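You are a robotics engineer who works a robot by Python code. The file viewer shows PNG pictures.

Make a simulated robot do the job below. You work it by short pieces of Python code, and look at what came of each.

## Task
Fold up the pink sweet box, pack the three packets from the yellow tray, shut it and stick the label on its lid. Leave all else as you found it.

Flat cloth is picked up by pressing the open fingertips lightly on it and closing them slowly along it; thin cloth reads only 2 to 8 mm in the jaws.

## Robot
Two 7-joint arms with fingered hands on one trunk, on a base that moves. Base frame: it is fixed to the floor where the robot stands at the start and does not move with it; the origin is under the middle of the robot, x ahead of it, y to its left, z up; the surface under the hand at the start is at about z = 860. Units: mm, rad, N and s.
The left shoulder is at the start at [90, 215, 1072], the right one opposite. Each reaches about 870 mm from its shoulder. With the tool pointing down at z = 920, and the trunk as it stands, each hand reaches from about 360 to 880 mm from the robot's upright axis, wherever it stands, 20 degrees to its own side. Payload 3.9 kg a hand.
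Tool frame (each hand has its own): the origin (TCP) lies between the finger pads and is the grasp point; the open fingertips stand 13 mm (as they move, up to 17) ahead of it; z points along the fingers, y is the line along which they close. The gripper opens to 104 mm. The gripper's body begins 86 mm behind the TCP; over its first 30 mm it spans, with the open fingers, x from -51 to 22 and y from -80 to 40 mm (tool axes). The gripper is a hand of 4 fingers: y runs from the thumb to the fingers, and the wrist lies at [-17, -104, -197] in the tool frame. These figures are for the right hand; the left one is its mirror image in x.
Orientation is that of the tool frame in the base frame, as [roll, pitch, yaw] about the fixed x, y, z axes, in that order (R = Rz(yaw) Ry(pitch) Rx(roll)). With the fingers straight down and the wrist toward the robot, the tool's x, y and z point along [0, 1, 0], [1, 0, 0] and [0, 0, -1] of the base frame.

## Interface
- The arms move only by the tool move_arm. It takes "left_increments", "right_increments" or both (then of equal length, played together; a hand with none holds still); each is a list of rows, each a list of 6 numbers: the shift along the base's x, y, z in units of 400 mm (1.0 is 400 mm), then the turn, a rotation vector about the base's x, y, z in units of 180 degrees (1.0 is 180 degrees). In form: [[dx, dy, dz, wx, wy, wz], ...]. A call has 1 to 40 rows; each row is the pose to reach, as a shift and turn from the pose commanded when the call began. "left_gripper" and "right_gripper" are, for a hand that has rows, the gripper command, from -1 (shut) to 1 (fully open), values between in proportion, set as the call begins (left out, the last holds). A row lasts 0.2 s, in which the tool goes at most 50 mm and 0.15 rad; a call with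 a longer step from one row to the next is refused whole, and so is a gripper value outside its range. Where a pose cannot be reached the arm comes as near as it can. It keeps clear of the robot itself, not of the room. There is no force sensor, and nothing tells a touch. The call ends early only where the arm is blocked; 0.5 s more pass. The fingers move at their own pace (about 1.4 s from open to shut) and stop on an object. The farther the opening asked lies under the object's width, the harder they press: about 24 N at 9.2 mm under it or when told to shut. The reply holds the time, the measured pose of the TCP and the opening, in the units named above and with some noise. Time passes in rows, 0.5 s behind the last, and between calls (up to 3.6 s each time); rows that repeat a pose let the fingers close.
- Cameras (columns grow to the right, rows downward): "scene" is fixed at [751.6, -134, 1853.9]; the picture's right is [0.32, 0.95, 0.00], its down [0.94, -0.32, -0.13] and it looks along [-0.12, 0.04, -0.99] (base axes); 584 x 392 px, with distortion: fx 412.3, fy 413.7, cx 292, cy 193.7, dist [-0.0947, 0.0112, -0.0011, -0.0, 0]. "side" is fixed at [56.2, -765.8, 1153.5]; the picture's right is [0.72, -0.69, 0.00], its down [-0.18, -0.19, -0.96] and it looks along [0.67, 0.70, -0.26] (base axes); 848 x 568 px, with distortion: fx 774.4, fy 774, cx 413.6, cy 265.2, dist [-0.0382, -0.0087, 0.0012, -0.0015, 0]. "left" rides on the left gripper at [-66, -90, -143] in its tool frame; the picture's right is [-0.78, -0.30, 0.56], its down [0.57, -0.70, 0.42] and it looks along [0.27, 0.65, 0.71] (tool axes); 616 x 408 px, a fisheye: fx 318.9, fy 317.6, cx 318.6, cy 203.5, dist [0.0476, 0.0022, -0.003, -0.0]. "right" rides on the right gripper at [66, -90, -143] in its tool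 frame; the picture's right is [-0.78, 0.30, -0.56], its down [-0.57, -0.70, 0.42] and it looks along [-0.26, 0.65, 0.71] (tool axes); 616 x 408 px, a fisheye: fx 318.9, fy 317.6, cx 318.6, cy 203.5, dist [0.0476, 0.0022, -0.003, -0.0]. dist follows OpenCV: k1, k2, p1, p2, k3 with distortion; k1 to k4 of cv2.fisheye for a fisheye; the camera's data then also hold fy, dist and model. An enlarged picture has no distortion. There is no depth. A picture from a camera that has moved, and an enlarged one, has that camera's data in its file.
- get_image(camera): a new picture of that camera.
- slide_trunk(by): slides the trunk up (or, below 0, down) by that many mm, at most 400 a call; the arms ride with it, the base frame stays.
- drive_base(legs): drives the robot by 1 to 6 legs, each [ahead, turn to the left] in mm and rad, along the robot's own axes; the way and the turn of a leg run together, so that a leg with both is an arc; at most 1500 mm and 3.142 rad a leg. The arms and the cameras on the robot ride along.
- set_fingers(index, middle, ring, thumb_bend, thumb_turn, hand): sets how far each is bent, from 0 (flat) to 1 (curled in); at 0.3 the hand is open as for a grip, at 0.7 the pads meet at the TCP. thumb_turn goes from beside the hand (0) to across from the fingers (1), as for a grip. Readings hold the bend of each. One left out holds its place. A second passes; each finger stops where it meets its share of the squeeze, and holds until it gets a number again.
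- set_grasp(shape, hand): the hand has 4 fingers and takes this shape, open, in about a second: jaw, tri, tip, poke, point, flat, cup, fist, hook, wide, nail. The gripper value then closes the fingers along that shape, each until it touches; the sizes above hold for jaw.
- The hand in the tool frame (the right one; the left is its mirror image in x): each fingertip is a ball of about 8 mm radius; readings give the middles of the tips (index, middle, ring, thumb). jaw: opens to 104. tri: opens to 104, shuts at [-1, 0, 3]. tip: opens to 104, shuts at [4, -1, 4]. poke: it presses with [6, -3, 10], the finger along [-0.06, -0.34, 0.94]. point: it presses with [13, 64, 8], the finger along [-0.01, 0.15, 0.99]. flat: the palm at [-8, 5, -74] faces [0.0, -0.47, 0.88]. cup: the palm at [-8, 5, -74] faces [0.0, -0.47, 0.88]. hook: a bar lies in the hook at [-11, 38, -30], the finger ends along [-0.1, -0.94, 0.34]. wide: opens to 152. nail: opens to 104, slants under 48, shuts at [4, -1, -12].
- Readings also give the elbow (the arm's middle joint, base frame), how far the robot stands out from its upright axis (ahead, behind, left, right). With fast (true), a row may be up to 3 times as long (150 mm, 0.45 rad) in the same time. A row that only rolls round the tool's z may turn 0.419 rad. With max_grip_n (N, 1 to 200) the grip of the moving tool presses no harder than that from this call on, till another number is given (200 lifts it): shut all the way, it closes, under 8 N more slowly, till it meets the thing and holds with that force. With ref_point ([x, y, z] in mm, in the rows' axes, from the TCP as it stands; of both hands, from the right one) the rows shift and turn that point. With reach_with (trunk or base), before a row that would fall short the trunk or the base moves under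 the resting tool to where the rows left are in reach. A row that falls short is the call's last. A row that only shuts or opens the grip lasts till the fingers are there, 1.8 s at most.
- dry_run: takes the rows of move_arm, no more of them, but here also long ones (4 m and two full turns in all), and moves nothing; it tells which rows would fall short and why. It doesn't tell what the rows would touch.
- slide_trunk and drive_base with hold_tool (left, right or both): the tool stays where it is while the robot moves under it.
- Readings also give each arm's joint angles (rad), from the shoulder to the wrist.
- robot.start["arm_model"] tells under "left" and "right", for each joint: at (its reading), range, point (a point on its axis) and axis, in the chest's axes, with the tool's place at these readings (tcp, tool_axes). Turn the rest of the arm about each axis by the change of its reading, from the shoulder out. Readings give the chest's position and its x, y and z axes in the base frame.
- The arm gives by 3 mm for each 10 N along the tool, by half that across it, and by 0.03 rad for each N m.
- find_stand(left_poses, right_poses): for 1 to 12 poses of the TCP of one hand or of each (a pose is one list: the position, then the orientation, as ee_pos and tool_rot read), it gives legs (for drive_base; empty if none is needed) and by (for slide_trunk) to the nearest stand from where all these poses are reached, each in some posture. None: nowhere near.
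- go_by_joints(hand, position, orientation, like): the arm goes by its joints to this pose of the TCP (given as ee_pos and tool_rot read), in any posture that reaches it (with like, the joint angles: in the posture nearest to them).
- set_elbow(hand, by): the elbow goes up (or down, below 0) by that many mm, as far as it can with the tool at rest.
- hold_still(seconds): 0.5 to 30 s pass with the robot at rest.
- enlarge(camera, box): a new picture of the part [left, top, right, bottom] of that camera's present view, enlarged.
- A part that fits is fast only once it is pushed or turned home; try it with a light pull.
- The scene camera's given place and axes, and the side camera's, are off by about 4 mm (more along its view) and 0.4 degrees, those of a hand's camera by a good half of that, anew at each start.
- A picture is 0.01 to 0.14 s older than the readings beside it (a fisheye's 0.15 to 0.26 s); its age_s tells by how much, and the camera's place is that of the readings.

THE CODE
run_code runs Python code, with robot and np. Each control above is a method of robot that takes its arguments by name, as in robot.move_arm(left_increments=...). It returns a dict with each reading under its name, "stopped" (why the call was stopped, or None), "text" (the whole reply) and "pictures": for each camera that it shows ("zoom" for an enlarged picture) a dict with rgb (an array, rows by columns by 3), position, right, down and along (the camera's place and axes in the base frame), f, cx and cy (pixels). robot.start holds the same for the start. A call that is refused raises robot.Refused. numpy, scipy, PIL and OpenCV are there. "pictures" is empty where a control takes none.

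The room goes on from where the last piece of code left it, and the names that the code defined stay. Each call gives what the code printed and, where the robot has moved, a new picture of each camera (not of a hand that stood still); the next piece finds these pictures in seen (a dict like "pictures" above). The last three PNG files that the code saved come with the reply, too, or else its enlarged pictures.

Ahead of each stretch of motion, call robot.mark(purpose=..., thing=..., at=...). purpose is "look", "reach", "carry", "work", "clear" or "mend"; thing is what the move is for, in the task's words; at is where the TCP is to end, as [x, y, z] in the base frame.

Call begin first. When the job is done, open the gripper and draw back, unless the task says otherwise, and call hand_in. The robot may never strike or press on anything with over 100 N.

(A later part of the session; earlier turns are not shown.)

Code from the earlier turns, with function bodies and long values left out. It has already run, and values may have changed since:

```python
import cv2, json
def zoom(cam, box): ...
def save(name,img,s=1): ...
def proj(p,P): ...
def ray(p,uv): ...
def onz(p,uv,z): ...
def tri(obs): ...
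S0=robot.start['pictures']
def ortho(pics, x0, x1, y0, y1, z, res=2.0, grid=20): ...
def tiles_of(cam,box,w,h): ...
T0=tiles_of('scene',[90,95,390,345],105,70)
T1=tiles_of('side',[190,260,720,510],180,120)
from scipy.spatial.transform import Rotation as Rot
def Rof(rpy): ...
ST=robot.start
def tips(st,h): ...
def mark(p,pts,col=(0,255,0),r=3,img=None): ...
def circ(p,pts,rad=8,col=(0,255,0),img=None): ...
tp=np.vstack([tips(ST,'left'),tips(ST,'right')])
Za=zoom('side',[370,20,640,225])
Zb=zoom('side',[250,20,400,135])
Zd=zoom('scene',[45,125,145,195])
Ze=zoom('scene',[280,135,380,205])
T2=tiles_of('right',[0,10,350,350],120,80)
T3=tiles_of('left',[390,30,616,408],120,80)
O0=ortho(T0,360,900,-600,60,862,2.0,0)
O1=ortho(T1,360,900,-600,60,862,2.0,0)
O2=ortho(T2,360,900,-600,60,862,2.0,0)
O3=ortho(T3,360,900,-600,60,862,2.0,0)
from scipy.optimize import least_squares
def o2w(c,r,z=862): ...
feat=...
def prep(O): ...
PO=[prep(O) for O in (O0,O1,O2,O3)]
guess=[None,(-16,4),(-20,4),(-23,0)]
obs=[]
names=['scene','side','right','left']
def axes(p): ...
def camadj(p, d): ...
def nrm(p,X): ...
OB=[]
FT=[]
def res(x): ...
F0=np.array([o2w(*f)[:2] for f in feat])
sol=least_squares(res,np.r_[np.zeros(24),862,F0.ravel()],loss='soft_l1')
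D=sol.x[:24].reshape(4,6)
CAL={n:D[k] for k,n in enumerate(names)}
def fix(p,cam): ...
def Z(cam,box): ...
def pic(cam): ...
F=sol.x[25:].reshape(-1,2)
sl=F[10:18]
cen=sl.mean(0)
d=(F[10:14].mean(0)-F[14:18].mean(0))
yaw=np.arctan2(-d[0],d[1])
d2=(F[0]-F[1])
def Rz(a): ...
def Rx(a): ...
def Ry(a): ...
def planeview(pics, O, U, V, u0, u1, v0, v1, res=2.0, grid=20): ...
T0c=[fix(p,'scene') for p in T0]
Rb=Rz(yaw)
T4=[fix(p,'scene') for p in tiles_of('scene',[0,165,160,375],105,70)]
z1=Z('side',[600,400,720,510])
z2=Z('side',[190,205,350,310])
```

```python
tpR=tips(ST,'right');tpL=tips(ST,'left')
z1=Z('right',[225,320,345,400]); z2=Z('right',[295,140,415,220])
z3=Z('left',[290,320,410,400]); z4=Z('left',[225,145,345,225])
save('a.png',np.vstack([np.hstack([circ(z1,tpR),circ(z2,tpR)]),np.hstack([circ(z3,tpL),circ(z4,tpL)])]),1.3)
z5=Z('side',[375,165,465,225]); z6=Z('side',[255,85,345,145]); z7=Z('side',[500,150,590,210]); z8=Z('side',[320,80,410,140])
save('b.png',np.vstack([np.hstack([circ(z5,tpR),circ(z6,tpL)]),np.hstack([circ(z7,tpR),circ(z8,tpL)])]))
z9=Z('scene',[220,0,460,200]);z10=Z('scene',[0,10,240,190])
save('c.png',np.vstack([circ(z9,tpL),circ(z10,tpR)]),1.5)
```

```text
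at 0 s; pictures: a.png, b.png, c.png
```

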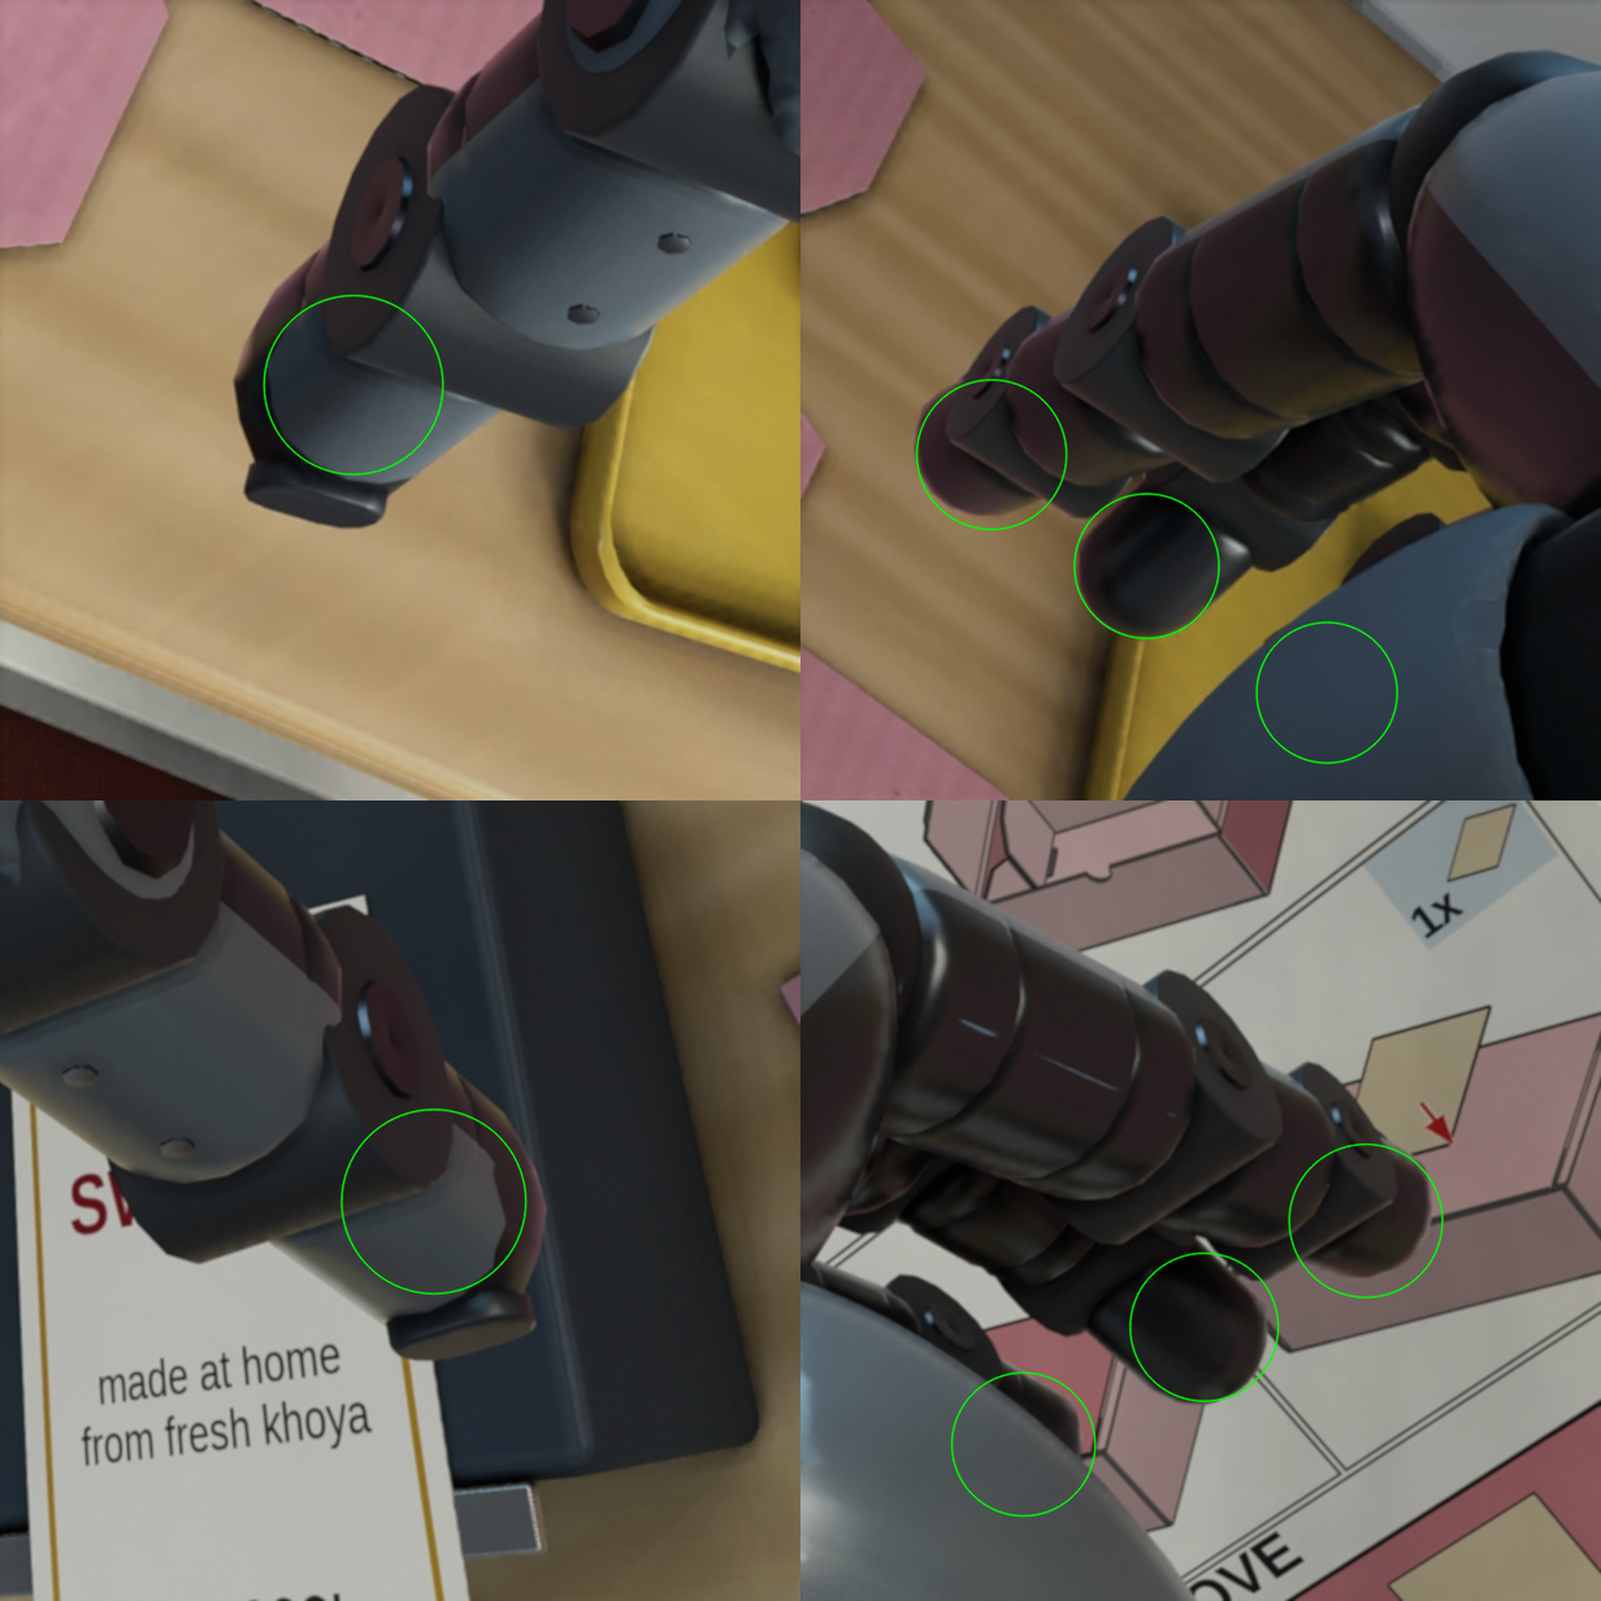

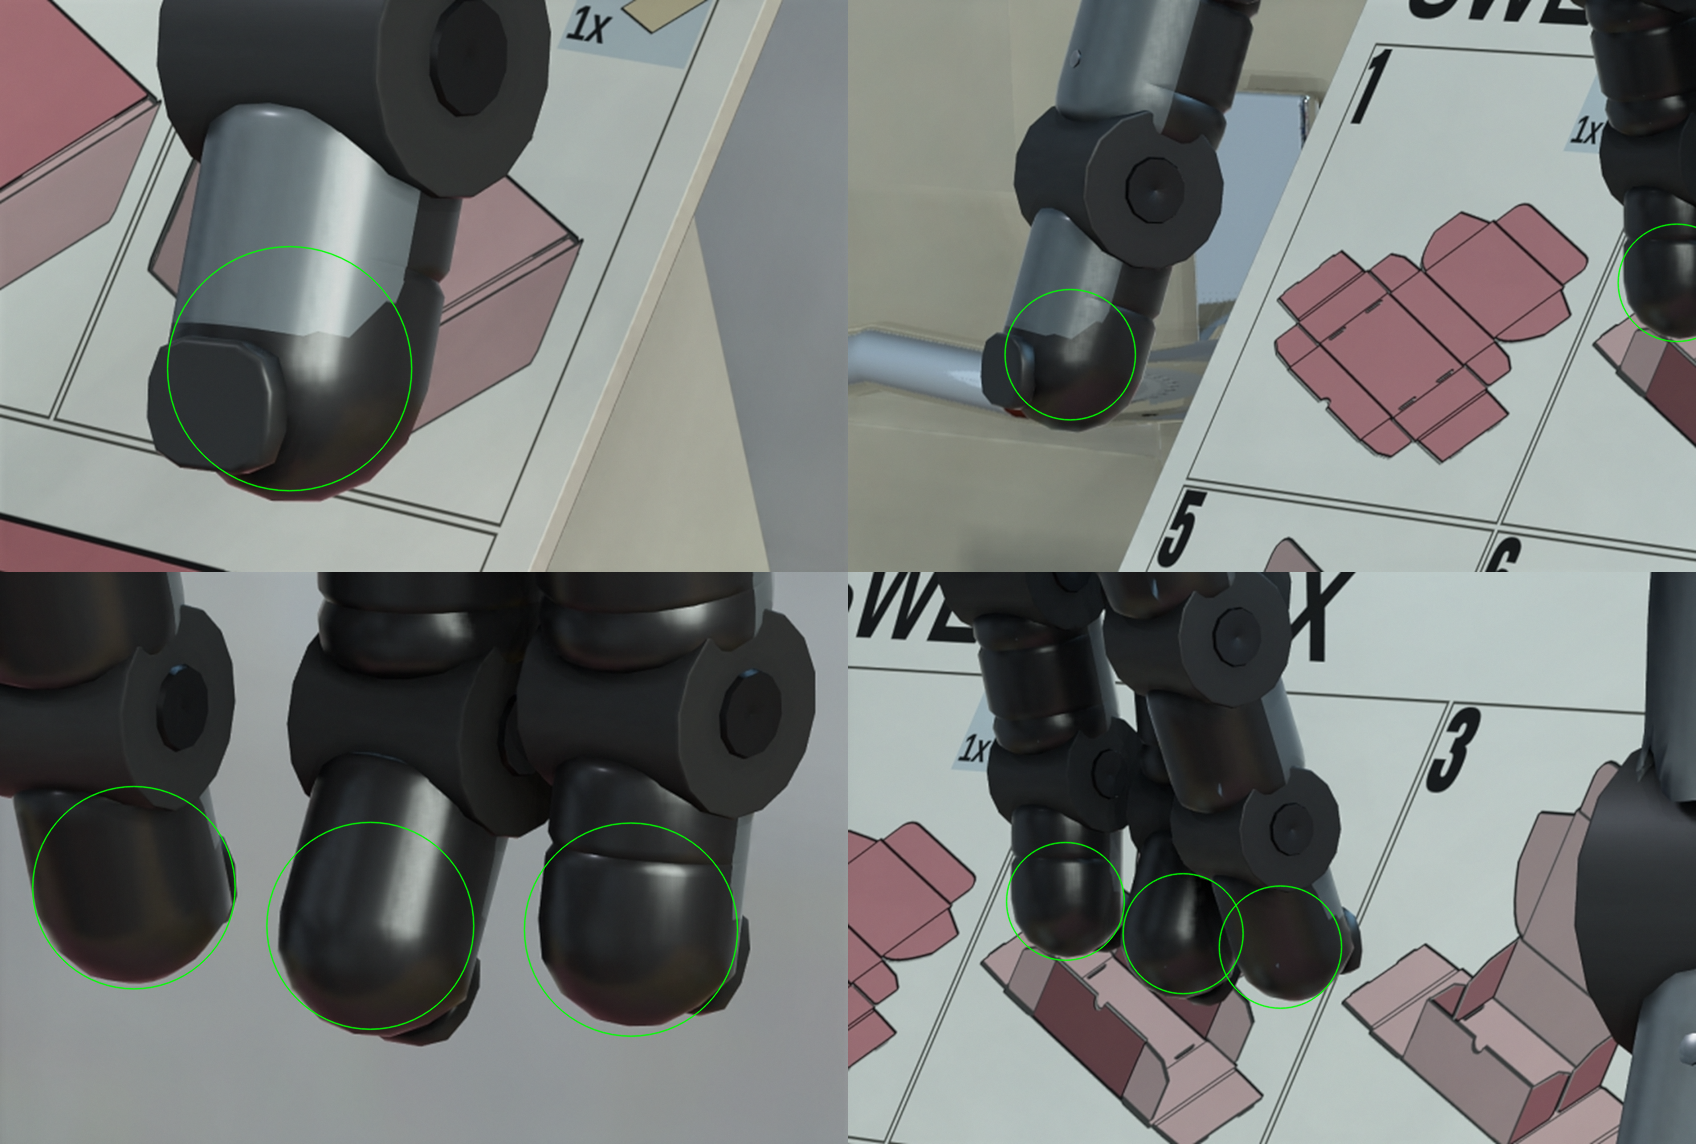

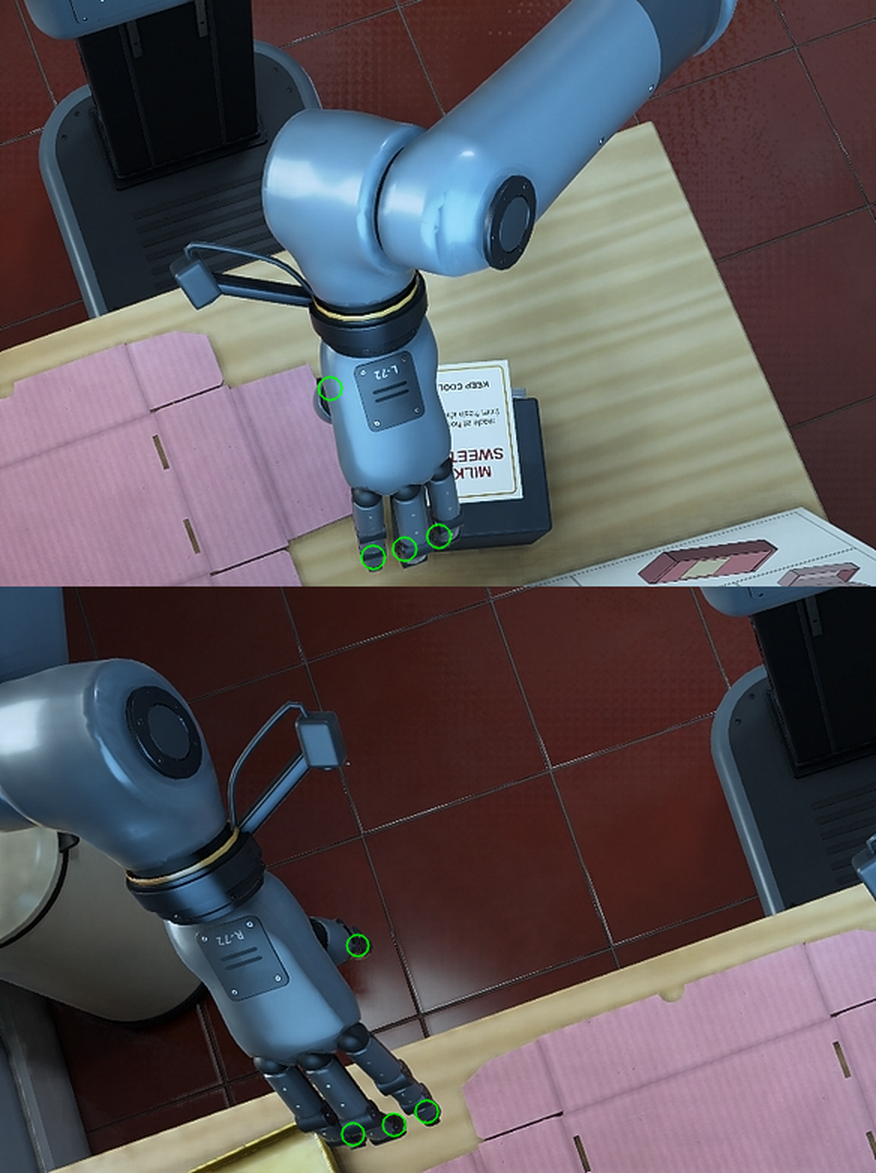

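```python
def toolpose(st,h): return np.array(st[h+'_ee_pos'],float),Rof(st[h+'_tool_rot'])
def onplane(p,uv,O,n):
    v=ray(p,uv);t=((np.array(O)-p['position'])@n)/(v@n);return p['position']+v*t[:,None]
def intool(p,uv,st,h,x):
    P,R=toolpose(st,h);X=onplane(p,uv,P+R[:,0]*x,R[:,0]);return (X-P)@R
Zaf=fix(Za,'side');Zbf=fix(Zb,'side')
for n,uv,x in [('ringPIP',(933,440),-45),('ringDIP',(943,605),-44),('ringMCP',(808,200),-36),('idxPIP',(667,466),3),('idxDIP',(691,602),3),('thMCP',(355,402),-11),('thIP',(300,630),-10),('thCMC',(345,90),0)]:
    print(n,intool(Zaf,np.array(uv)/1.5,ST,'right',x))
for n,uv,x in [('LidxMCP',(532,140),-13),('LidxPIP',(603,332),-22),('LidxDIP',(632,432),-21),('LthMCP',(290,275),-11),('LthIP',(238,424),-10),('LthCMC',(318,75),0)]:
    print(n,intool(Zbf,uv,ST,'left',x))
# table edge, block, tray
Sc=fix(S0['scene'],'scene');Sd=fix(S0['side'],'side')
print('table edge',onz(Sc,[(130,133),(250,95),(415,40),(10,186)],860), onz(Sd,[(8,279),(250,410),(480,530)],860))
zb=Z('side',[190,205,350,310])
print('block bottom',onz(zb,[(200,965-572),(350,1086-572),(770,1020-572)],860))
def height(p,uv,xy):
    v=ray(p,uv)[0];t=np.linalg.lstsq(v[:2,None],np.array(xy)-p['position'][:2],rcond=None)[0][0];return (p['position']+v*t)
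B=onz(zb,[(200,965-572),(350,1086-572),(770,1020-572)],860)
print(height(zb,(335,785-572),B[1,:2]),height(zb,(760,733-572),B[2,:2]))
# arm model
AM=robot.start['arm_model']
def fk(h,q,full=False):
    m=AM[h];pts=np.array(m['point'],float);ax=np.array(m['axis'],float);ax/=np.linalg.norm(ax,axis=1,keepdims=True)
    R=np.eye(3);t=np.zeros(3);PP=[];AA=[]
    for i in range(7):
        p=R@pts[i]+t;a=R@ax[i];PP.append(p);AA.append(a)
        th=q[i]-m['at'][i];K=np.array([[0,-a[2],a[1]],[a[2],0,-a[0]],[-a[1],a[0],0]])
        Ri=np.eye(3)+np.sin(th)*K+(1-np.cos(th))*K@K
        R=Ri@R;t=Ri@(t-p)+p
    P=R@np.array(m['tcp'])+t;RR=R@np.array(m['tool_axes']).T
    return (P,RR,np.array(PP),np.array(AA)) if full else (P,RR)
def ik(h,P,R,q0,chest=(0,0,1047.4),it=80):
    q=np.array(q0,float);rg=np.array(AM[h]['range']);P=np.array(P)-np.array(chest)
    for k in range(it):
        p,r,PP,AA=fk(h,q,True)
        e=np.r_[(P-p)/300,Rot.from_matrix(R@r.T).as_rotvec()]
        J=np.vstack([np.cross(AA,p-PP).T/300,AA.T])
        if np.linalg.norm(e)<1e-4 and k>3: break
        w=np.ones(7)
        for _ in range(3):
            Jw=J*w;Ji=(Jw.T@np.linalg.inv(Jw@Jw.T+1e-3*np.eye(6)))*w[:,None]
            g=-((q-rg.mean(1))/(rg[:,1]-rg[:,0])*2)**5*0.2*(k<it-15)
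            dq=Ji@e+(np.eye(7)-Ji@J)@(g*w)
            bad=((q+dq<rg[:,0]+.02)&(dq<0))|((q+dq>rg[:,1]-.02)&(dq>0))
            if not (bad&(w>0.01)).any():break
            w[bad]=0.001
        dq*=min(1,0.3/np.abs(dq).max());q=np.clip(q+dq,rg[:,0],rg[:,1])
    p,r,PP,AA=fk(h,q,True)
    return q,np.linalg.norm(P-p),np.linalg.norm(Rot.from_matrix(R@r.T).as_rotvec()),PP+np.array(chest)
R0=np.array([[0,1,0],[1,0,0],[0,0,-1.]])
def HR(yaw=0,tilt=0,roll=0):
    # yaw about base z; tilt>0: hand body leans to the thumb side; roll>0: body leans to the hand's right
    return Rz(np.radians(yaw))@Ry(-np.radians(tilt))@Rx(np.radians(roll))@R0
print(HR(0,30)[:,2],HR(0,0,30)[:,2])
tests=[('left',[540,-160,872],HR(-90)),('left',[540,-260,872],HR(-70)),('left',[470,-40,872],HR(0,25)),('left',[540,-150,900],HR(-90)),('left',[770,-100,872],HR(-70,20)),('left',[540,-200,1000],HR(-90)),
('right',[395,-300,872],HR(0,25)),('right',[490,-300,915],HR(0,0)),('right',[470,-490,872],HR(0,25)),('right',[540,-380,900],HR(90)),('right',[540,-300,872],HR(90)),('right',[770,-430,872],HR(90,20)),('right',[700,-630,880],HR(-85)),('right',[700,-630,880],HR(95)),('right',[640,-710,880],HR(-85)),('right',[640,-710,880],HR(95)),('right',[540,-266,880],HR(-88)),('right',[540,-200,880],HR(92))]
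for ch in [(0,0,1047.4),(0,0,1200),(0,-280,1047.4),(0,-280,1200)]:
    print(ch)
    for h,P,R in tests:
        q,e,a,PP=ik(h,P,R,ST[h+'_joint angles'],ch,150)
        print('  ',h,P,round(e,1),round(a,2),q.round(2),PP[3].round())
```

```text
xDIP [[  3.     53.268 -12.963]]
thMCP [[-11.    -43.18  -52.514]]
thIP [[-10.    -53.249 -20.125]]
thCMC [[ -0.    -34.645 -96.382]]
LidxMCP [[-13.     29.352 -79.905]]
LidxPIP [[-22.     42.402 -35.926]]
LidxDIP [[-21.     51.749 -12.102]]
LthMCP [[-11.    -39.425 -50.323]]
LthIP [[-10.    -54.446 -18.067]]
LthCMC [[  0.    -21.823 -93.901]]
table edge [[ 350.534 -415.71   860.   ]
 [ 357.29   -99.188  860.   ]
 [ 351.563  356.375  860.   ]
 [ 376.181 -751.596  860.   ]] [[ 347.942  352.278  860.   ]
 [ 371.551 -228.553  860.   ]
 [ 384.044 -481.917  860.   ]]
block bottom [[571.201 147.681 860.   ]
 [543.381  32.623 860.   ]
 [647.97    6.744 860.   ]]
[543.767  32.387 932.823] [647.599   7.028 932.931]
[ 0.5    0.    -0.866] [ 0.     0.5   -0.866]
(0, 0, 1047.4)
   left [540, -160, 872] 171.1 0.64 [ 1.77  0.63 -1.23  1.98 -2.06  1.04 -2.26] [ 365.  261. 1154.]
   left [540, -260, 872] 56.4 0.34 [ 1.65  0.36 -1.35  1.47 -2.03  0.83 -2.45] [ 379.  196. 1092.]
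   left [470, -40, 872] 0.0 0.0 [ 2.16  0.6  -1.82  2.14 -2.25  1.39 -0.95] [ 328.  226. 1240.]
   left [540, -150, 900] 162.6 0.65 [ 1.78  0.68 -1.22  2.01 -2.04  1.02 -2.26] [ 361.  274. 1160.]
   left [770, -100, 872] 65.5 0.51 [ 1.4   0.65 -1.41  1.24 -2.58  0.02 -2.29] [ 368.  300. 1043.]
   left [540, -200, 1000] 130.5 0.69 [ 1.81  0.64 -1.19  1.89 -2.03  0.93 -2.27] [ 361.  260. 1166.]
   right [395, -300, 872] 156.9 0.34 [-0.37  2.42 -0.17  1.97 -0.34  0.07  2.74] [ 142. -424. 1243.]
   right [490, -300, 915] 14.6 0.09 [ 0.03  2.54 -0.43  2.14 -0.42  0.25  2.85] [  92. -396. 1280.]
   right [470, -490, 872] 0.0 0.0 [ 1.68  2.41 -2.28  2.15 -0.03  0.    1.52] [ -36. -474. 1114.]
   right [540, -380, 900] 0.0 0.0 [ 1.02  1.46 -1.04  1.16 -0.83  1.57  1.49] [ 214. -481. 1075.]
   right [540, -300, 872] 0.0 0.0 [ 0.95  1.4  -0.97  1.35 -0.9   1.42  1.65] [ 222. -478. 1056.]
   right [770, -430, 872] 174.4 0.42 [ 0.81  1.46 -0.97  1.27 -0.51  1.06  1.33] [ 197. -489. 1049.]
   right [700, -630, 880] 11.8 0.03 [ 1.47  0.88 -1.91  0.4   1.55 -1.21  1.38] [ 345. -358. 1072.]
   right [700, -630, 880] 205.1 0.55 [ 0.68  1.78 -0.89  1.4  -0.84  1.05  1.22] [ 129. -503. 1110.]
   right [640, -710, 880] 85.7 0.7 [ 1.02  1.65 -1.83  1.07 -0.03 -0.06  2.92] [ 163. -499. 1086.]
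   right [640, -710, 880] 225.4 0.54 [ 0.16  2.16 -0.81  1.48 -0.22  1.    0.71] [  84. -475. 1192.]
   right [540, -266, 880] 33.6 0.08 [-0.88  2.55  0.9   2.05  1.67 -1.5   2.54] [ 219. -389. 1225.]
   right [540, -200, 880] 0.0 0.0 [ 0.98  1.23 -0.89  1.46 -1.04  1.37  1.88] [ 256. -456. 1035.]
(0, 0, 1200)
   left [540, -160, 872] 63.1 0.51 [ 1.39  0.56 -1.57  1.69 -2.49  0.47 -2.43] [ 373.  276. 1180.]
   left [540, -260, 872] 41.1 0.25 [ 1.47  0.21 -1.52  1.24 -2.09  0.62 -2.61] [ 374.  174. 1175.]
   left [470, -40, 872] 0.0 0.0 [ 1.66  0.41 -1.86  1.99 -2.69  1.56 -0.91] [ 381.  216. 1239.]
   left [540, -150, 900] 170.8 0.59 [ 1.53  0.52 -1.22  1.82 -2.13  1.08 -2.48] [ 379.  251. 1227.]
   left [770, -100, 872] 62.1 0.47 [ 1.2   0.46 -1.4   0.97 -2.65 -0.08 -2.41] [ 362.  265. 1123.]
   left [540, -200, 1000] 172.8 0.63 [ 1.77  0.51 -1.24  1.86 -2.09  1.04 -2.27] [ 371.  227. 1296.]
   right [395, -300, 872] 0.0 0.0 [-0.28  1.84 -0.82  2.35 -0.89 -0.84  2.4 ] [  76. -508. 1254.]
   right [490, -300, 915] 0.0 0.0 [-0.81  2.27  0.2   2.24  0.43 -0.45  1.83] [ 161. -455. 1342.]
   right [470, -490, 872] 46.5 0.25 [ 0.27  1.85 -1.07  1.92 -0.33 -0.31  2.05] [  98. -507. 1259.]
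   right [540, -380, 900] 0.0 0.0 [ 0.9   1.35 -1.25  1.1  -0.75  1.32  1.27] [ 224. -475. 1183.]
   right [540, -300, 872] 0.0 0.0 [ 0.86  1.27 -1.21  1.25 -0.84  1.17  1.42] [ 233. -468. 1166.]
   right [770, -430, 872] 194.2 0.46 [ 0.88  1.44 -1.3   1.34 -0.42  0.82  1.15] [ 204. -486. 1197.]
   right [700, -630, 880] 26.5 0.06 [ 1.31  0.91 -2.04  0.62  1.54 -0.96  1.69] [ 330. -378. 1182.]
   right [700, -630, 880] 233.2 0.55 [ 0.57  1.74 -1.    1.49 -0.82  0.83  1.14] [ 128. -506. 1246.]
   right [640, -710, 880] 69.6 0.59 [ 0.75  1.17 -1.65  0.37 -0.17  0.24  2.99] [ 225. -459. 1117.]
   right [640, -710, 880] 223.4 0.45 [ 0.81  1.8  -1.44  1.33 -0.52  0.97  0.78] [ 122. -504. 1261.]
   right [540, -266, 880] 292.5 0.82 [ 0.38  2.4  -1.27  2.08  0.07  0.16  2.89] [  40. -440. 1390.]
   right [540, -200, 880] 0.0 0.0 [ 0.87  1.14 -1.11  1.37 -1.03  1.12  1.67] [ 256. -447. 1144.]
(0, -280, 1047.4)
   left [540, -160, 872] 273.9 0.79 [ 1.74  0.62 -1.19  2.01 -1.91  1.52 -2.38] [ 368.  -21. 1146.]
   left [540, -260, 872] 134.6 0.46 [ 1.58  1.03 -1.15  2.13 -1.89  1.14 -2.45] [ 324.   97. 1133.]
   left [470, -40, 872] 246.5 0.7 [ 1.75  0.83 -1.17  1.31 -1.96  1.82 -2.28] [ 347.   36. 1162.]
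   left [540, -150, 900] 227.0 1.21 [ 1.76  0.62 -1.18  1.43 -1.78  1.52 -2.38] [ 366.  -21. 1150.]
   left [770, -100, 872] 177.3 0.77 [ 1.47  1.21 -1.29  1.77 -2.41  0.47 -2.26] [ 290.  143. 1117.]
   left [540, -200, 1000] 234.6 0.83 [ 1.81  0.76 -1.13  2.2  -1.91  1.52 -2.27] [ 350.   14. 1176.]
   right [395, -300, 872] 160.0 0.53 [-1.15  2.55  0.72  1.98 -0.66 -0.31  3.  ] [ 241. -684. 1179.]
   right [490, -300, 915] 67.5 0.43 [-0.4   2.57  0.22  2.38 -0.06 -0.21  2.84] [ 162. -662. 1270.]
   right [470, -490, 872] 123.0 0.21 [-0.78  2.53  0.25  1.96 -0.45 -0.28  2.85] [ 204. -683. 1225.]
   right [540, -380, 900] 0.0 0.0 [ 1.06  1.03 -0.84  1.49 -1.21  1.35  2.17] [ 299. -696. 1019.]
   right [540, -300, 872] 0.0 0.0 [ 1.1   0.83 -0.89  1.45 -1.34  1.27  2.28] [ 329. -651.  999.]
   right [770, -430, 872] 301.6 0.66 [-0.05  1.93  0.05  2.03 -0.65  0.62  2.27] [ 100. -774. 1149.]
   right [700, -630, 880] 127.4 0.62 [ 0.88  1.56 -1.28  1.9   0.69 -0.9   2.41] [ 181. -775. 1069.]
   right [700, -630, 880] 58.8 0.14 [ 1.13  1.06 -0.9   0.78 -1.13  1.57  1.43] [ 300. -697. 1036.]
   right [640, -710, 880] 0.0 0.0 [ 1.49  1.26 -1.57  1.53  1.21 -1.64  2.07] [ 280. -712. 1115.]
   right [640, -710, 880] 21.1 0.05 [ 1.43  1.09 -1.87  0.47 -0.4   1.69  1.07] [ 310. -687. 1081.]
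   right [540, -266, 880] 412.8 1.24 [ 0.66  2.43 -1.17  2.14 -0.06  0.42  2.94] [  13. -718. 1233.]
   right [540, -200, 880] 285.9 0.25 [ 0.09  2.39  0.08  2.14 -0.08  0.84  1.73] [  88. -698. 1263.]
(0, -280, 1200)
   left [540, -160, 872] 284.7 0.98 [ 1.66  0.55 -1.26  1.74 -1.93  1.51 -2.38] [ 375.  -31. 1268.]
   left [540, -260, 872] 51.3 0.39 [ 1.23  1.01 -1.51  1.96 -2.49  0.52 -2.4 ] [ 315.  120. 1186.]
   left [470, -40, 872] 298.4 0.79 [ 1.65  0.73 -1.24  1.31 -2.02  1.82 -2.14] [ 363.   18. 1281.]
   left [540, -150, 900] 262.5 1.22 [ 1.67  0.59 -1.25  1.45 -1.77  1.52 -2.38] [ 373.  -23. 1275.]
   left [770, -100, 872] 207.8 0.74 [ 1.4   1.   -1.31  1.55 -2.25  0.61 -2.55] [ 328.  104. 1232.]
   left [540, -200, 1000] 259.3 0.75 [ 1.75  0.66 -1.2   2.2  -1.97  1.52 -2.32] [ 364.   -9. 1302.]
   right [395, -300, 872] 285.3 0.54 [-0.26  2.55  0.06  2.09 -0.4   0.28  2.87] [ 140. -668. 1428.]
   right [490, -300, 915] 303.7 0.44 [ 0.65  2.13 -0.76  2.1  -0.75  0.67  2.87] [  67. -757. 1342.]
   right [470, -490, 872] 155.6 0.32 [-0.51  2.39 -0.07  2.01 -0.63 -0.07  2.86] [ 154. -711. 1381.]
   right [540, -380, 900] 0.0 0.0 [ 0.81  0.9  -0.86  1.42 -1.37  1.19  2.  ] [ 280. -686. 1097.]
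   right [540, -300, 872] 271.3 0.17 [-0.25  2.45  0.04  2.12 -0.03  0.71  1.4 ] [ 133. -689. 1413.]
   right [770, -430, 872] 103.5 0.24 [ 0.85  0.76 -0.84  0.91 -0.97  1.05  1.47] [ 301. -652. 1085.]
   right [700, -630, 880] 0.0 0.0 [ 1.28  0.78 -1.56  1.07  1.09 -1.5   2.15] [ 349. -623. 1173.]
   right [700, -630, 880] 57.0 0.14 [ 0.98  0.92 -0.95  0.63 -1.13  1.4   1.24] [ 305. -678. 1134.]
   right [640, -710, 880] 0.0 0.0 [ 1.13  1.1  -1.44  1.41  0.99 -1.5   2.16] [ 292. -705. 1179.]
   right [640, -710, 880] 40.1 0.1 [ 0.97  1.05 -1.12  0.6  -0.94  1.48  1.09] [ 283. -706. 1147.]
   right [540, -266, 880] 192.1 1.24 [ 0.69  1.48 -1.49  2.12  0.35 -0.22  2.88] [ 172. -777. 1181.]
   right [540, -200, 880] 316.4 0.36 [ 0.35  2.03 -0.48  2.48 -0.52  0.48  1.69] [  91. -766. 1324.]
at 0 s; pictures: 106_zoom.png
```

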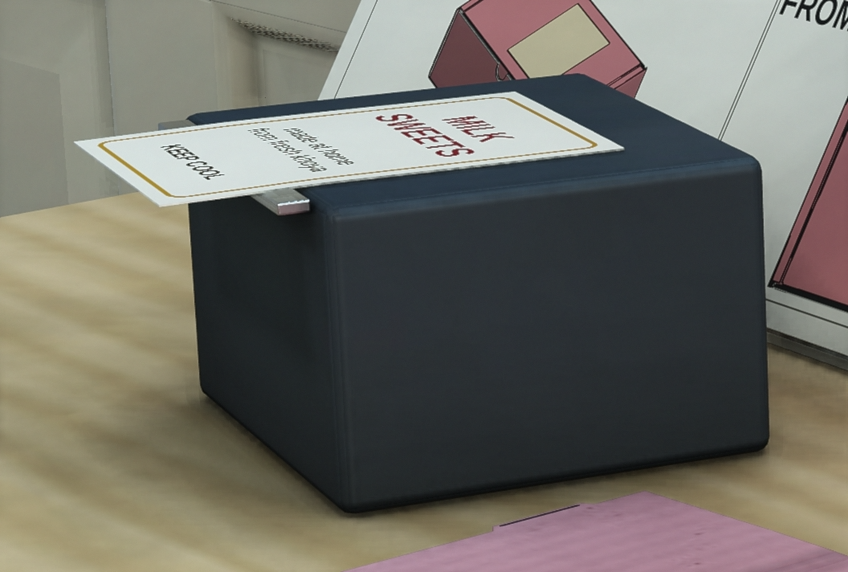

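```python
def ikres(q,h,P,R,q0,w):
    p,r=fk(h,q);return np.r_[(p-P)/100,3*Rot.from_matrix(r@R.T).as_rotvec(),w*(q-q0)]
def ikjac(q,h,P,R,q0,w):
    p,r,PP,AA=fk(h,q,True);return np.vstack([np.cross(AA,p-PP).T/100,3*AA.T,w*np.eye(7)])
def ik(h,P,R,q0,chest=(0,0,1047.4),w=0.01,mid=0.0):
    rg=np.array(AM[h]['range']);P=np.array(P,float)-np.array(chest);q0=np.clip(q0,rg[:,0]+.021,rg[:,1]-.021)
    s=least_squares(ikres,q0,ikjac,bounds=(rg[:,0]+.02,rg[:,1]-.02),args=(h,P,R,q0+mid*(rg.mean(1)-q0),w),max_nfev=60)
    p,r,PP,AA=fk(h,s.x,True)
    return s.x,np.linalg.norm(P-p),np.linalg.norm(Rot.from_matrix(R@r.T).as_rotvec()),PP+np.array(chest)
def ikall(h,P,R,chest,n=12,seed=0):
    rg=np.array(AM[h]['range']);rs=np.random.RandomState(seed);out=[]
    for i in range(n):
        q0=np.array([1.2,1.1,-1.2,1.4,rs.uniform(-2.5,2.5),rs.uniform(-1.8,1.8),rs.uniform(-2.8,2.8)])
        q0[:4]+=rs.randn(4)*0.3
        q,e,a,PP=ik(h,P,R,q0,chest,0.01,0.0)
        out.append((round(e+300*a,1),q,PP[3]))
    out.sort(key=lambda t:t[0]);return out
for ch in [(0,0,1047.4),(0,0,1170)]:
    print(ch)
    for h,P,R in tests:
        o=ikall(h,P,R,ch,10)
        s=''
        for sg in (1,-1):
            c=[t for t in o if t[1][5]*sg>0]
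            if c: s+=f' | {c[0][0]} {c[0][1].round(1)}'
        print('  ',h,P,s)
# hand model
def chain(base,tip,L,side):
    # planar 3-link with coupled last two joints; side=+1 fingers, -1 thumb
    d=np.array(tip)[1:]-np.array(base)[1:];r=np.linalg.norm(d);best=None
    for b in np.linspace(0,1.7,69):
        a=np.array([0,b,b*1.75]);v=np.array([(-side*np.sin(a))@L,np.cos(a)@L])
        e=abs(np.linalg.norm(v)-r)
        if best is None or e<best[0]:best=(e,a,v)
    _,a,v=best;ph=np.arctan2(d[0],d[1])-np.arctan2(v[0],v[1]);ang=ph-side*a
    pts=[np.array(base,float)]
    for l,t in zip(L,ang): pts.append(pts[-1]+np.array([(tip[0]-base[0])*l/sum(L),l*np.sin(t),l*np.cos(t)]))
    pts[-1]=np.array(tip,float);return pts
def seg(a,b,r0,r1,n):
    return [[*(np.array(a)*(1-t)+np.array(b)*t),r0*(1-t)+r1*t] for t in np.linspace(0,1,n)]
def handmodel(h,ft):
    ft=np.array(ft,float).copy()
    if h=='left': ft[:,0]*=-1
    S=[];N=[]
    for nm,base,tip,L,side,r in [('index',[13,29,-80],ft[0],[46,25.3,17],1,7.5),('middle',[-11,32,-78],ft[1],[46,26,18],1,7.5),('ring',[-36,28,-81],ft[2],[46,25.3,17],1,7.5),('thumb',[0,-25,-94],ft[3],[46,34.5,21],-1,8.4)]:
        c=chain(base,tip,np.array(L),side);k=1.25 if nm=='thumb' else 1
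        s=seg(c[0],c[1],11*k,10.5*k,7)+seg(c[1],c[2],10.5*k,9.5*k,5)[1:]+seg(c[2],c[3],8.5*k,r,4)[1:]
        S+=s;N+=[nm]*(len(s)-1)+[nm+'tip']
    for x in (8,-12,-32):
        s=seg([x*0.5-8,-42,-128],[x,18,-88],21,16,6);S+=s;N+=['palm']*6
    s=seg([-17,-104,-197],[-17,-62,-141],46,33,5);S+=s;N+=['wrist']*5
    s=seg([12,-62,-143],[66,-95,-152],8,8,6)+[[69,-98,-152,20]];S+=s;N+=['cam']*7
    S=np.array(S)
    if h=='left': S[:,0]*=-1
    return S,N
def handworld(h,P,R,ft):
    S,N=handmodel(h,ft);return np.c_[S[:,:3]@R.T+P,S[:,3]],N
def drawhand(p,st,im=None):
    im=np.ascontiguousarray(p['rgb'].copy()) if im is None else im
    for h in ('left','right'):
        S,N=handworld(h,*toolpose(st,h),st[h+'_fingertips'])
        for s in S:
            if (s[:3]-p['position'])@p['along']>20: circ(p,s[:3],s[3],img=im)
    return im
save('a.png',drawhand(Z('side',[230,0,640,275]),ST),1.4);save('b.png',np.vstack([drawhand(z9,ST),drawhand(z10,ST)]),1.4)
```

```text
(0, 0, 1047.4)
   left [540, -160, 872]  | 171.6 [ 1.8  0.6 -1.7  1.6 -1.6  0.5 -3. ] | 0.0 [ 1.4  0.5 -1.1  1.5  1.7 -1.1 -0.3]
   left [540, -260, 872]  | 69.2 [ 1.7  0.3 -1.4  1.2 -1.6  0.8 -3. ] | 0.0 [ 1.6  0.2 -1.3  1.3  1.4 -0.9  0.2]
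   left [470, -40, 872]  | 0.0 [ 0.5  0.2 -0.7  2.3  2.8  1.8 -2.4] | 0.0 [ 0.6  0.3 -1.1  2.2 -0.4 -1.8  1.2]
   left [540, -150, 900]  | 178.8 [ 1.8  0.7 -1.6  1.7 -1.6  0.6 -3. ] | 0.0 [ 1.5  0.5 -1.1  1.5  1.7 -1.1 -0.3]
   left [770, -100, 872]  | 21.2 [ 1.6  0.2 -2.5  0.3  0.8  0.9  1.6] | 18.0 [ 1.5  0.1 -0.5  0.4  1.6 -1.  -1. ]
   left [540, -200, 1000]  | 0.0 [ 2.2  0.4 -2.1  1.1 -0.1  0.9  2.1] | 0.0 [ 2.5  0.2 -2.2  1.  -2.8 -1.  -1. ]
   right [395, -300, 872]  | 55.2 [ 1.7  2.5 -2.1  2.5 -2.   0.4 -2.6] | 56.8 [ 0.5  2.5 -1.2  2.5 -1.3 -0.4 -3. ]
   right [490, -300, 915]  | 0.0 [ 1.3  2.  -1.3  2.1 -1.6  0.9 -2.5] | 0.0 [ 1.   2.  -1.   2.5  1.3 -0.9  1. ]
   right [470, -490, 872]  | 0.0 [ 0.6  2.4 -1.1  2.3  2.4  0.2 -0.4] | 0.0 [-0.8  1.2  0.6  2.2  1.  -0.5  0.4]
   right [540, -380, 900]  | 0.0 [ 1.3  1.5 -1.5  1.2 -0.6  1.5  1.4] | 0.0 [ 0.7  1.2 -0.2  1.5  2.  -1.8 -1.2]
   right [540, -300, 872]  | 0.0 [ 1.3  1.5 -1.5  1.4 -0.6  1.3  1.5] | 0.0 [ 0.6  1.2 -0.3  1.7  1.9 -1.6 -1. ]
   right [770, -430, 872]  | 175.2 [ 1.4  0.9 -2.5  0.3  0.6  1.6  1. ] | 170.8 [ 1.3  0.8 -0.2  0.4  1.6 -1.7 -1.7]
   right [700, -630, 880]  | 20.1 [ 1.4  0.7  1.4  0.4  1.6  1.2 -2.3] | 20.0 [ 1.5  0.9 -1.9  0.4  1.5 -1.2  1.4]
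   right [700, -630, 880]  | 198.7 [1.5 0.9 2.3 0.4 1.6 1.8 0.6] | 198.7 [ 1.3  1.  -0.6  0.4  1.6 -1.8 -2. ]
   right [640, -710, 880]  | 11.0 [ 1.4  0.8  1.5  0.4  1.6  1.2 -2.5] | 10.9 [ 1.4  1.  -1.8  0.4  1.5 -1.2  1.2]
   right [640, -710, 880]  | 210.4 [1.4 1.  2.2 0.4 1.6 1.8 0.5] | 210.3 [ 1.2  1.1 -0.6  0.4  1.6 -1.8 -2.1]
   right [540, -266, 880]  | 0.0 [ 1.9  1.2 -2.   1.6 -1.6  1.7 -0.9] | 0.0 [ 1.4  1.2 -1.4  2.   1.3 -2.   2.6]
   right [540, -200, 880]  | 0.0 [ 1.5  1.4 -1.6  1.5 -0.7  1.1  1.7] | 0.0 [ 0.8  1.1 -0.4  1.8  1.8 -1.5 -0.8]
(0, 0, 1170)
   left [540, -160, 872]  | 148.0 [ 1.9  0.4 -2.   1.5 -1.6  0.2 -3. ] | 0.0 [ 1.3  0.4 -1.3  1.4  1.6 -0.9 -0.4]
   left [540, -260, 872]  | 66.0 [ 1.6  0.2 -1.6  1.1 -1.6  0.6 -3. ] | 0.0 [ 1.4  0.1 -1.4  1.2  1.3 -0.8  0.2]
   left [470, -40, 872]  | 0.0 [ 0.5  0.5 -1.   2.2  2.8  1.6 -2. ] | 0.0 [ 0.3  0.3 -1.1  2.  -0.6 -1.5  1.2]
   left [540, -150, 900]  | 152.8 [ 1.9  0.5 -2.   1.6 -1.6  0.2 -3. ] | 0.0 [ 1.3  0.5 -1.2  1.5  1.6 -0.9 -0.4]
   left [770, -100, 872]  | 43.4 [ 1.5  0.1 -2.5  0.3  0.9  0.8  1.4] | 40.8 [ 1.3  0.  -0.6  0.4  1.6 -0.9 -1.1]
   left [540, -200, 1000]  | 170.2 [ 1.8  0.5 -1.6  1.5 -1.6  0.6 -3. ] | 0.0 [ 1.5  0.3 -1.1  1.4  1.6 -1.1 -0.3]
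   right [395, -300, 872]  | 0.0 [-0.8  0.8  0.3  2.4 -2.6  0.5 -2.7] | 0.0 [-0.8  0.8 -0.1  2.5 -0.3 -0.5  0.9]
   right [490, -300, 915]  | 0.0 [ 1.2  1.8 -1.5  2.1 -2.   0.7 -2.3] | 0.0 [ 0.8  1.8 -1.2  2.4  0.7 -0.7  1.3]
   right [470, -490, 872]  | 0.0 [ 0.7  2.  -1.4  2.2  2.3  0.4 -0.5] | 0.0 [ 0.9  2.  -1.7  1.8 -1.7 -0.4 -2.8]
   right [540, -380, 900]  | 0.0 [ 1.2  1.4 -1.7  1.2 -0.5  1.3  1.2] | 0.0 [ 0.5  1.2 -0.3  1.5  1.9 -1.6 -1.3]
   right [540, -300, 872]  | 0.0 [ 1.2  1.4 -1.7  1.3 -0.5  1.1  1.3] | 0.0 [ 0.5  1.1 -0.4  1.6  1.8 -1.4 -1.2]
   right [770, -430, 872]  | 190.9 [ 1.3  0.8 -2.5  0.3  0.7  1.5  0.9] | 186.9 [ 1.1  0.7 -0.2  0.4  1.6 -1.6 -1.8]
   right [700, -630, 880]  | 30.5 [ 1.2  0.6  1.5  0.4  1.6  1.  -2.2] | 30.4 [ 1.3  0.8 -1.9  0.4  1.5 -1.   1.5]
   right [700, -630, 880]  | 204.6 [1.3 0.8 2.4 0.4 1.6 1.6 0.5] | 204.5 [ 1.1  1.  -0.6  0.4  1.6 -1.6 -2.1]
   right [640, -710, 880]  | 21.2 [ 1.2  0.7  1.6  0.4  1.6  1.  -2.4] | 21.1 [ 1.2  0.9 -1.8  0.4  1.5 -1.   1.4]
   right [640, -710, 880]  | 215.6 [1.2 0.9 2.4 0.4 1.6 1.7 0.4] | 215.5 [ 1.   1.1 -0.6  0.4  1.6 -1.7 -2.2]
   right [540, -266, 880]  | 0.0 [ 0.4 -0.2  0.2  1.9  2.2  2.  -2.2] | 0.0 [ 1.1  1.1 -1.3  2.   1.1 -1.9  2.6]
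   right [540, -200, 880]  | 0.0 [ 1.4  1.3 -1.8  1.5 -0.6  0.9  1.5] | 0.0 [ 0.6  1.  -0.6  1.8  1.7 -1.4 -1. ]
at 0 s; pictures: a.png, b.png
```

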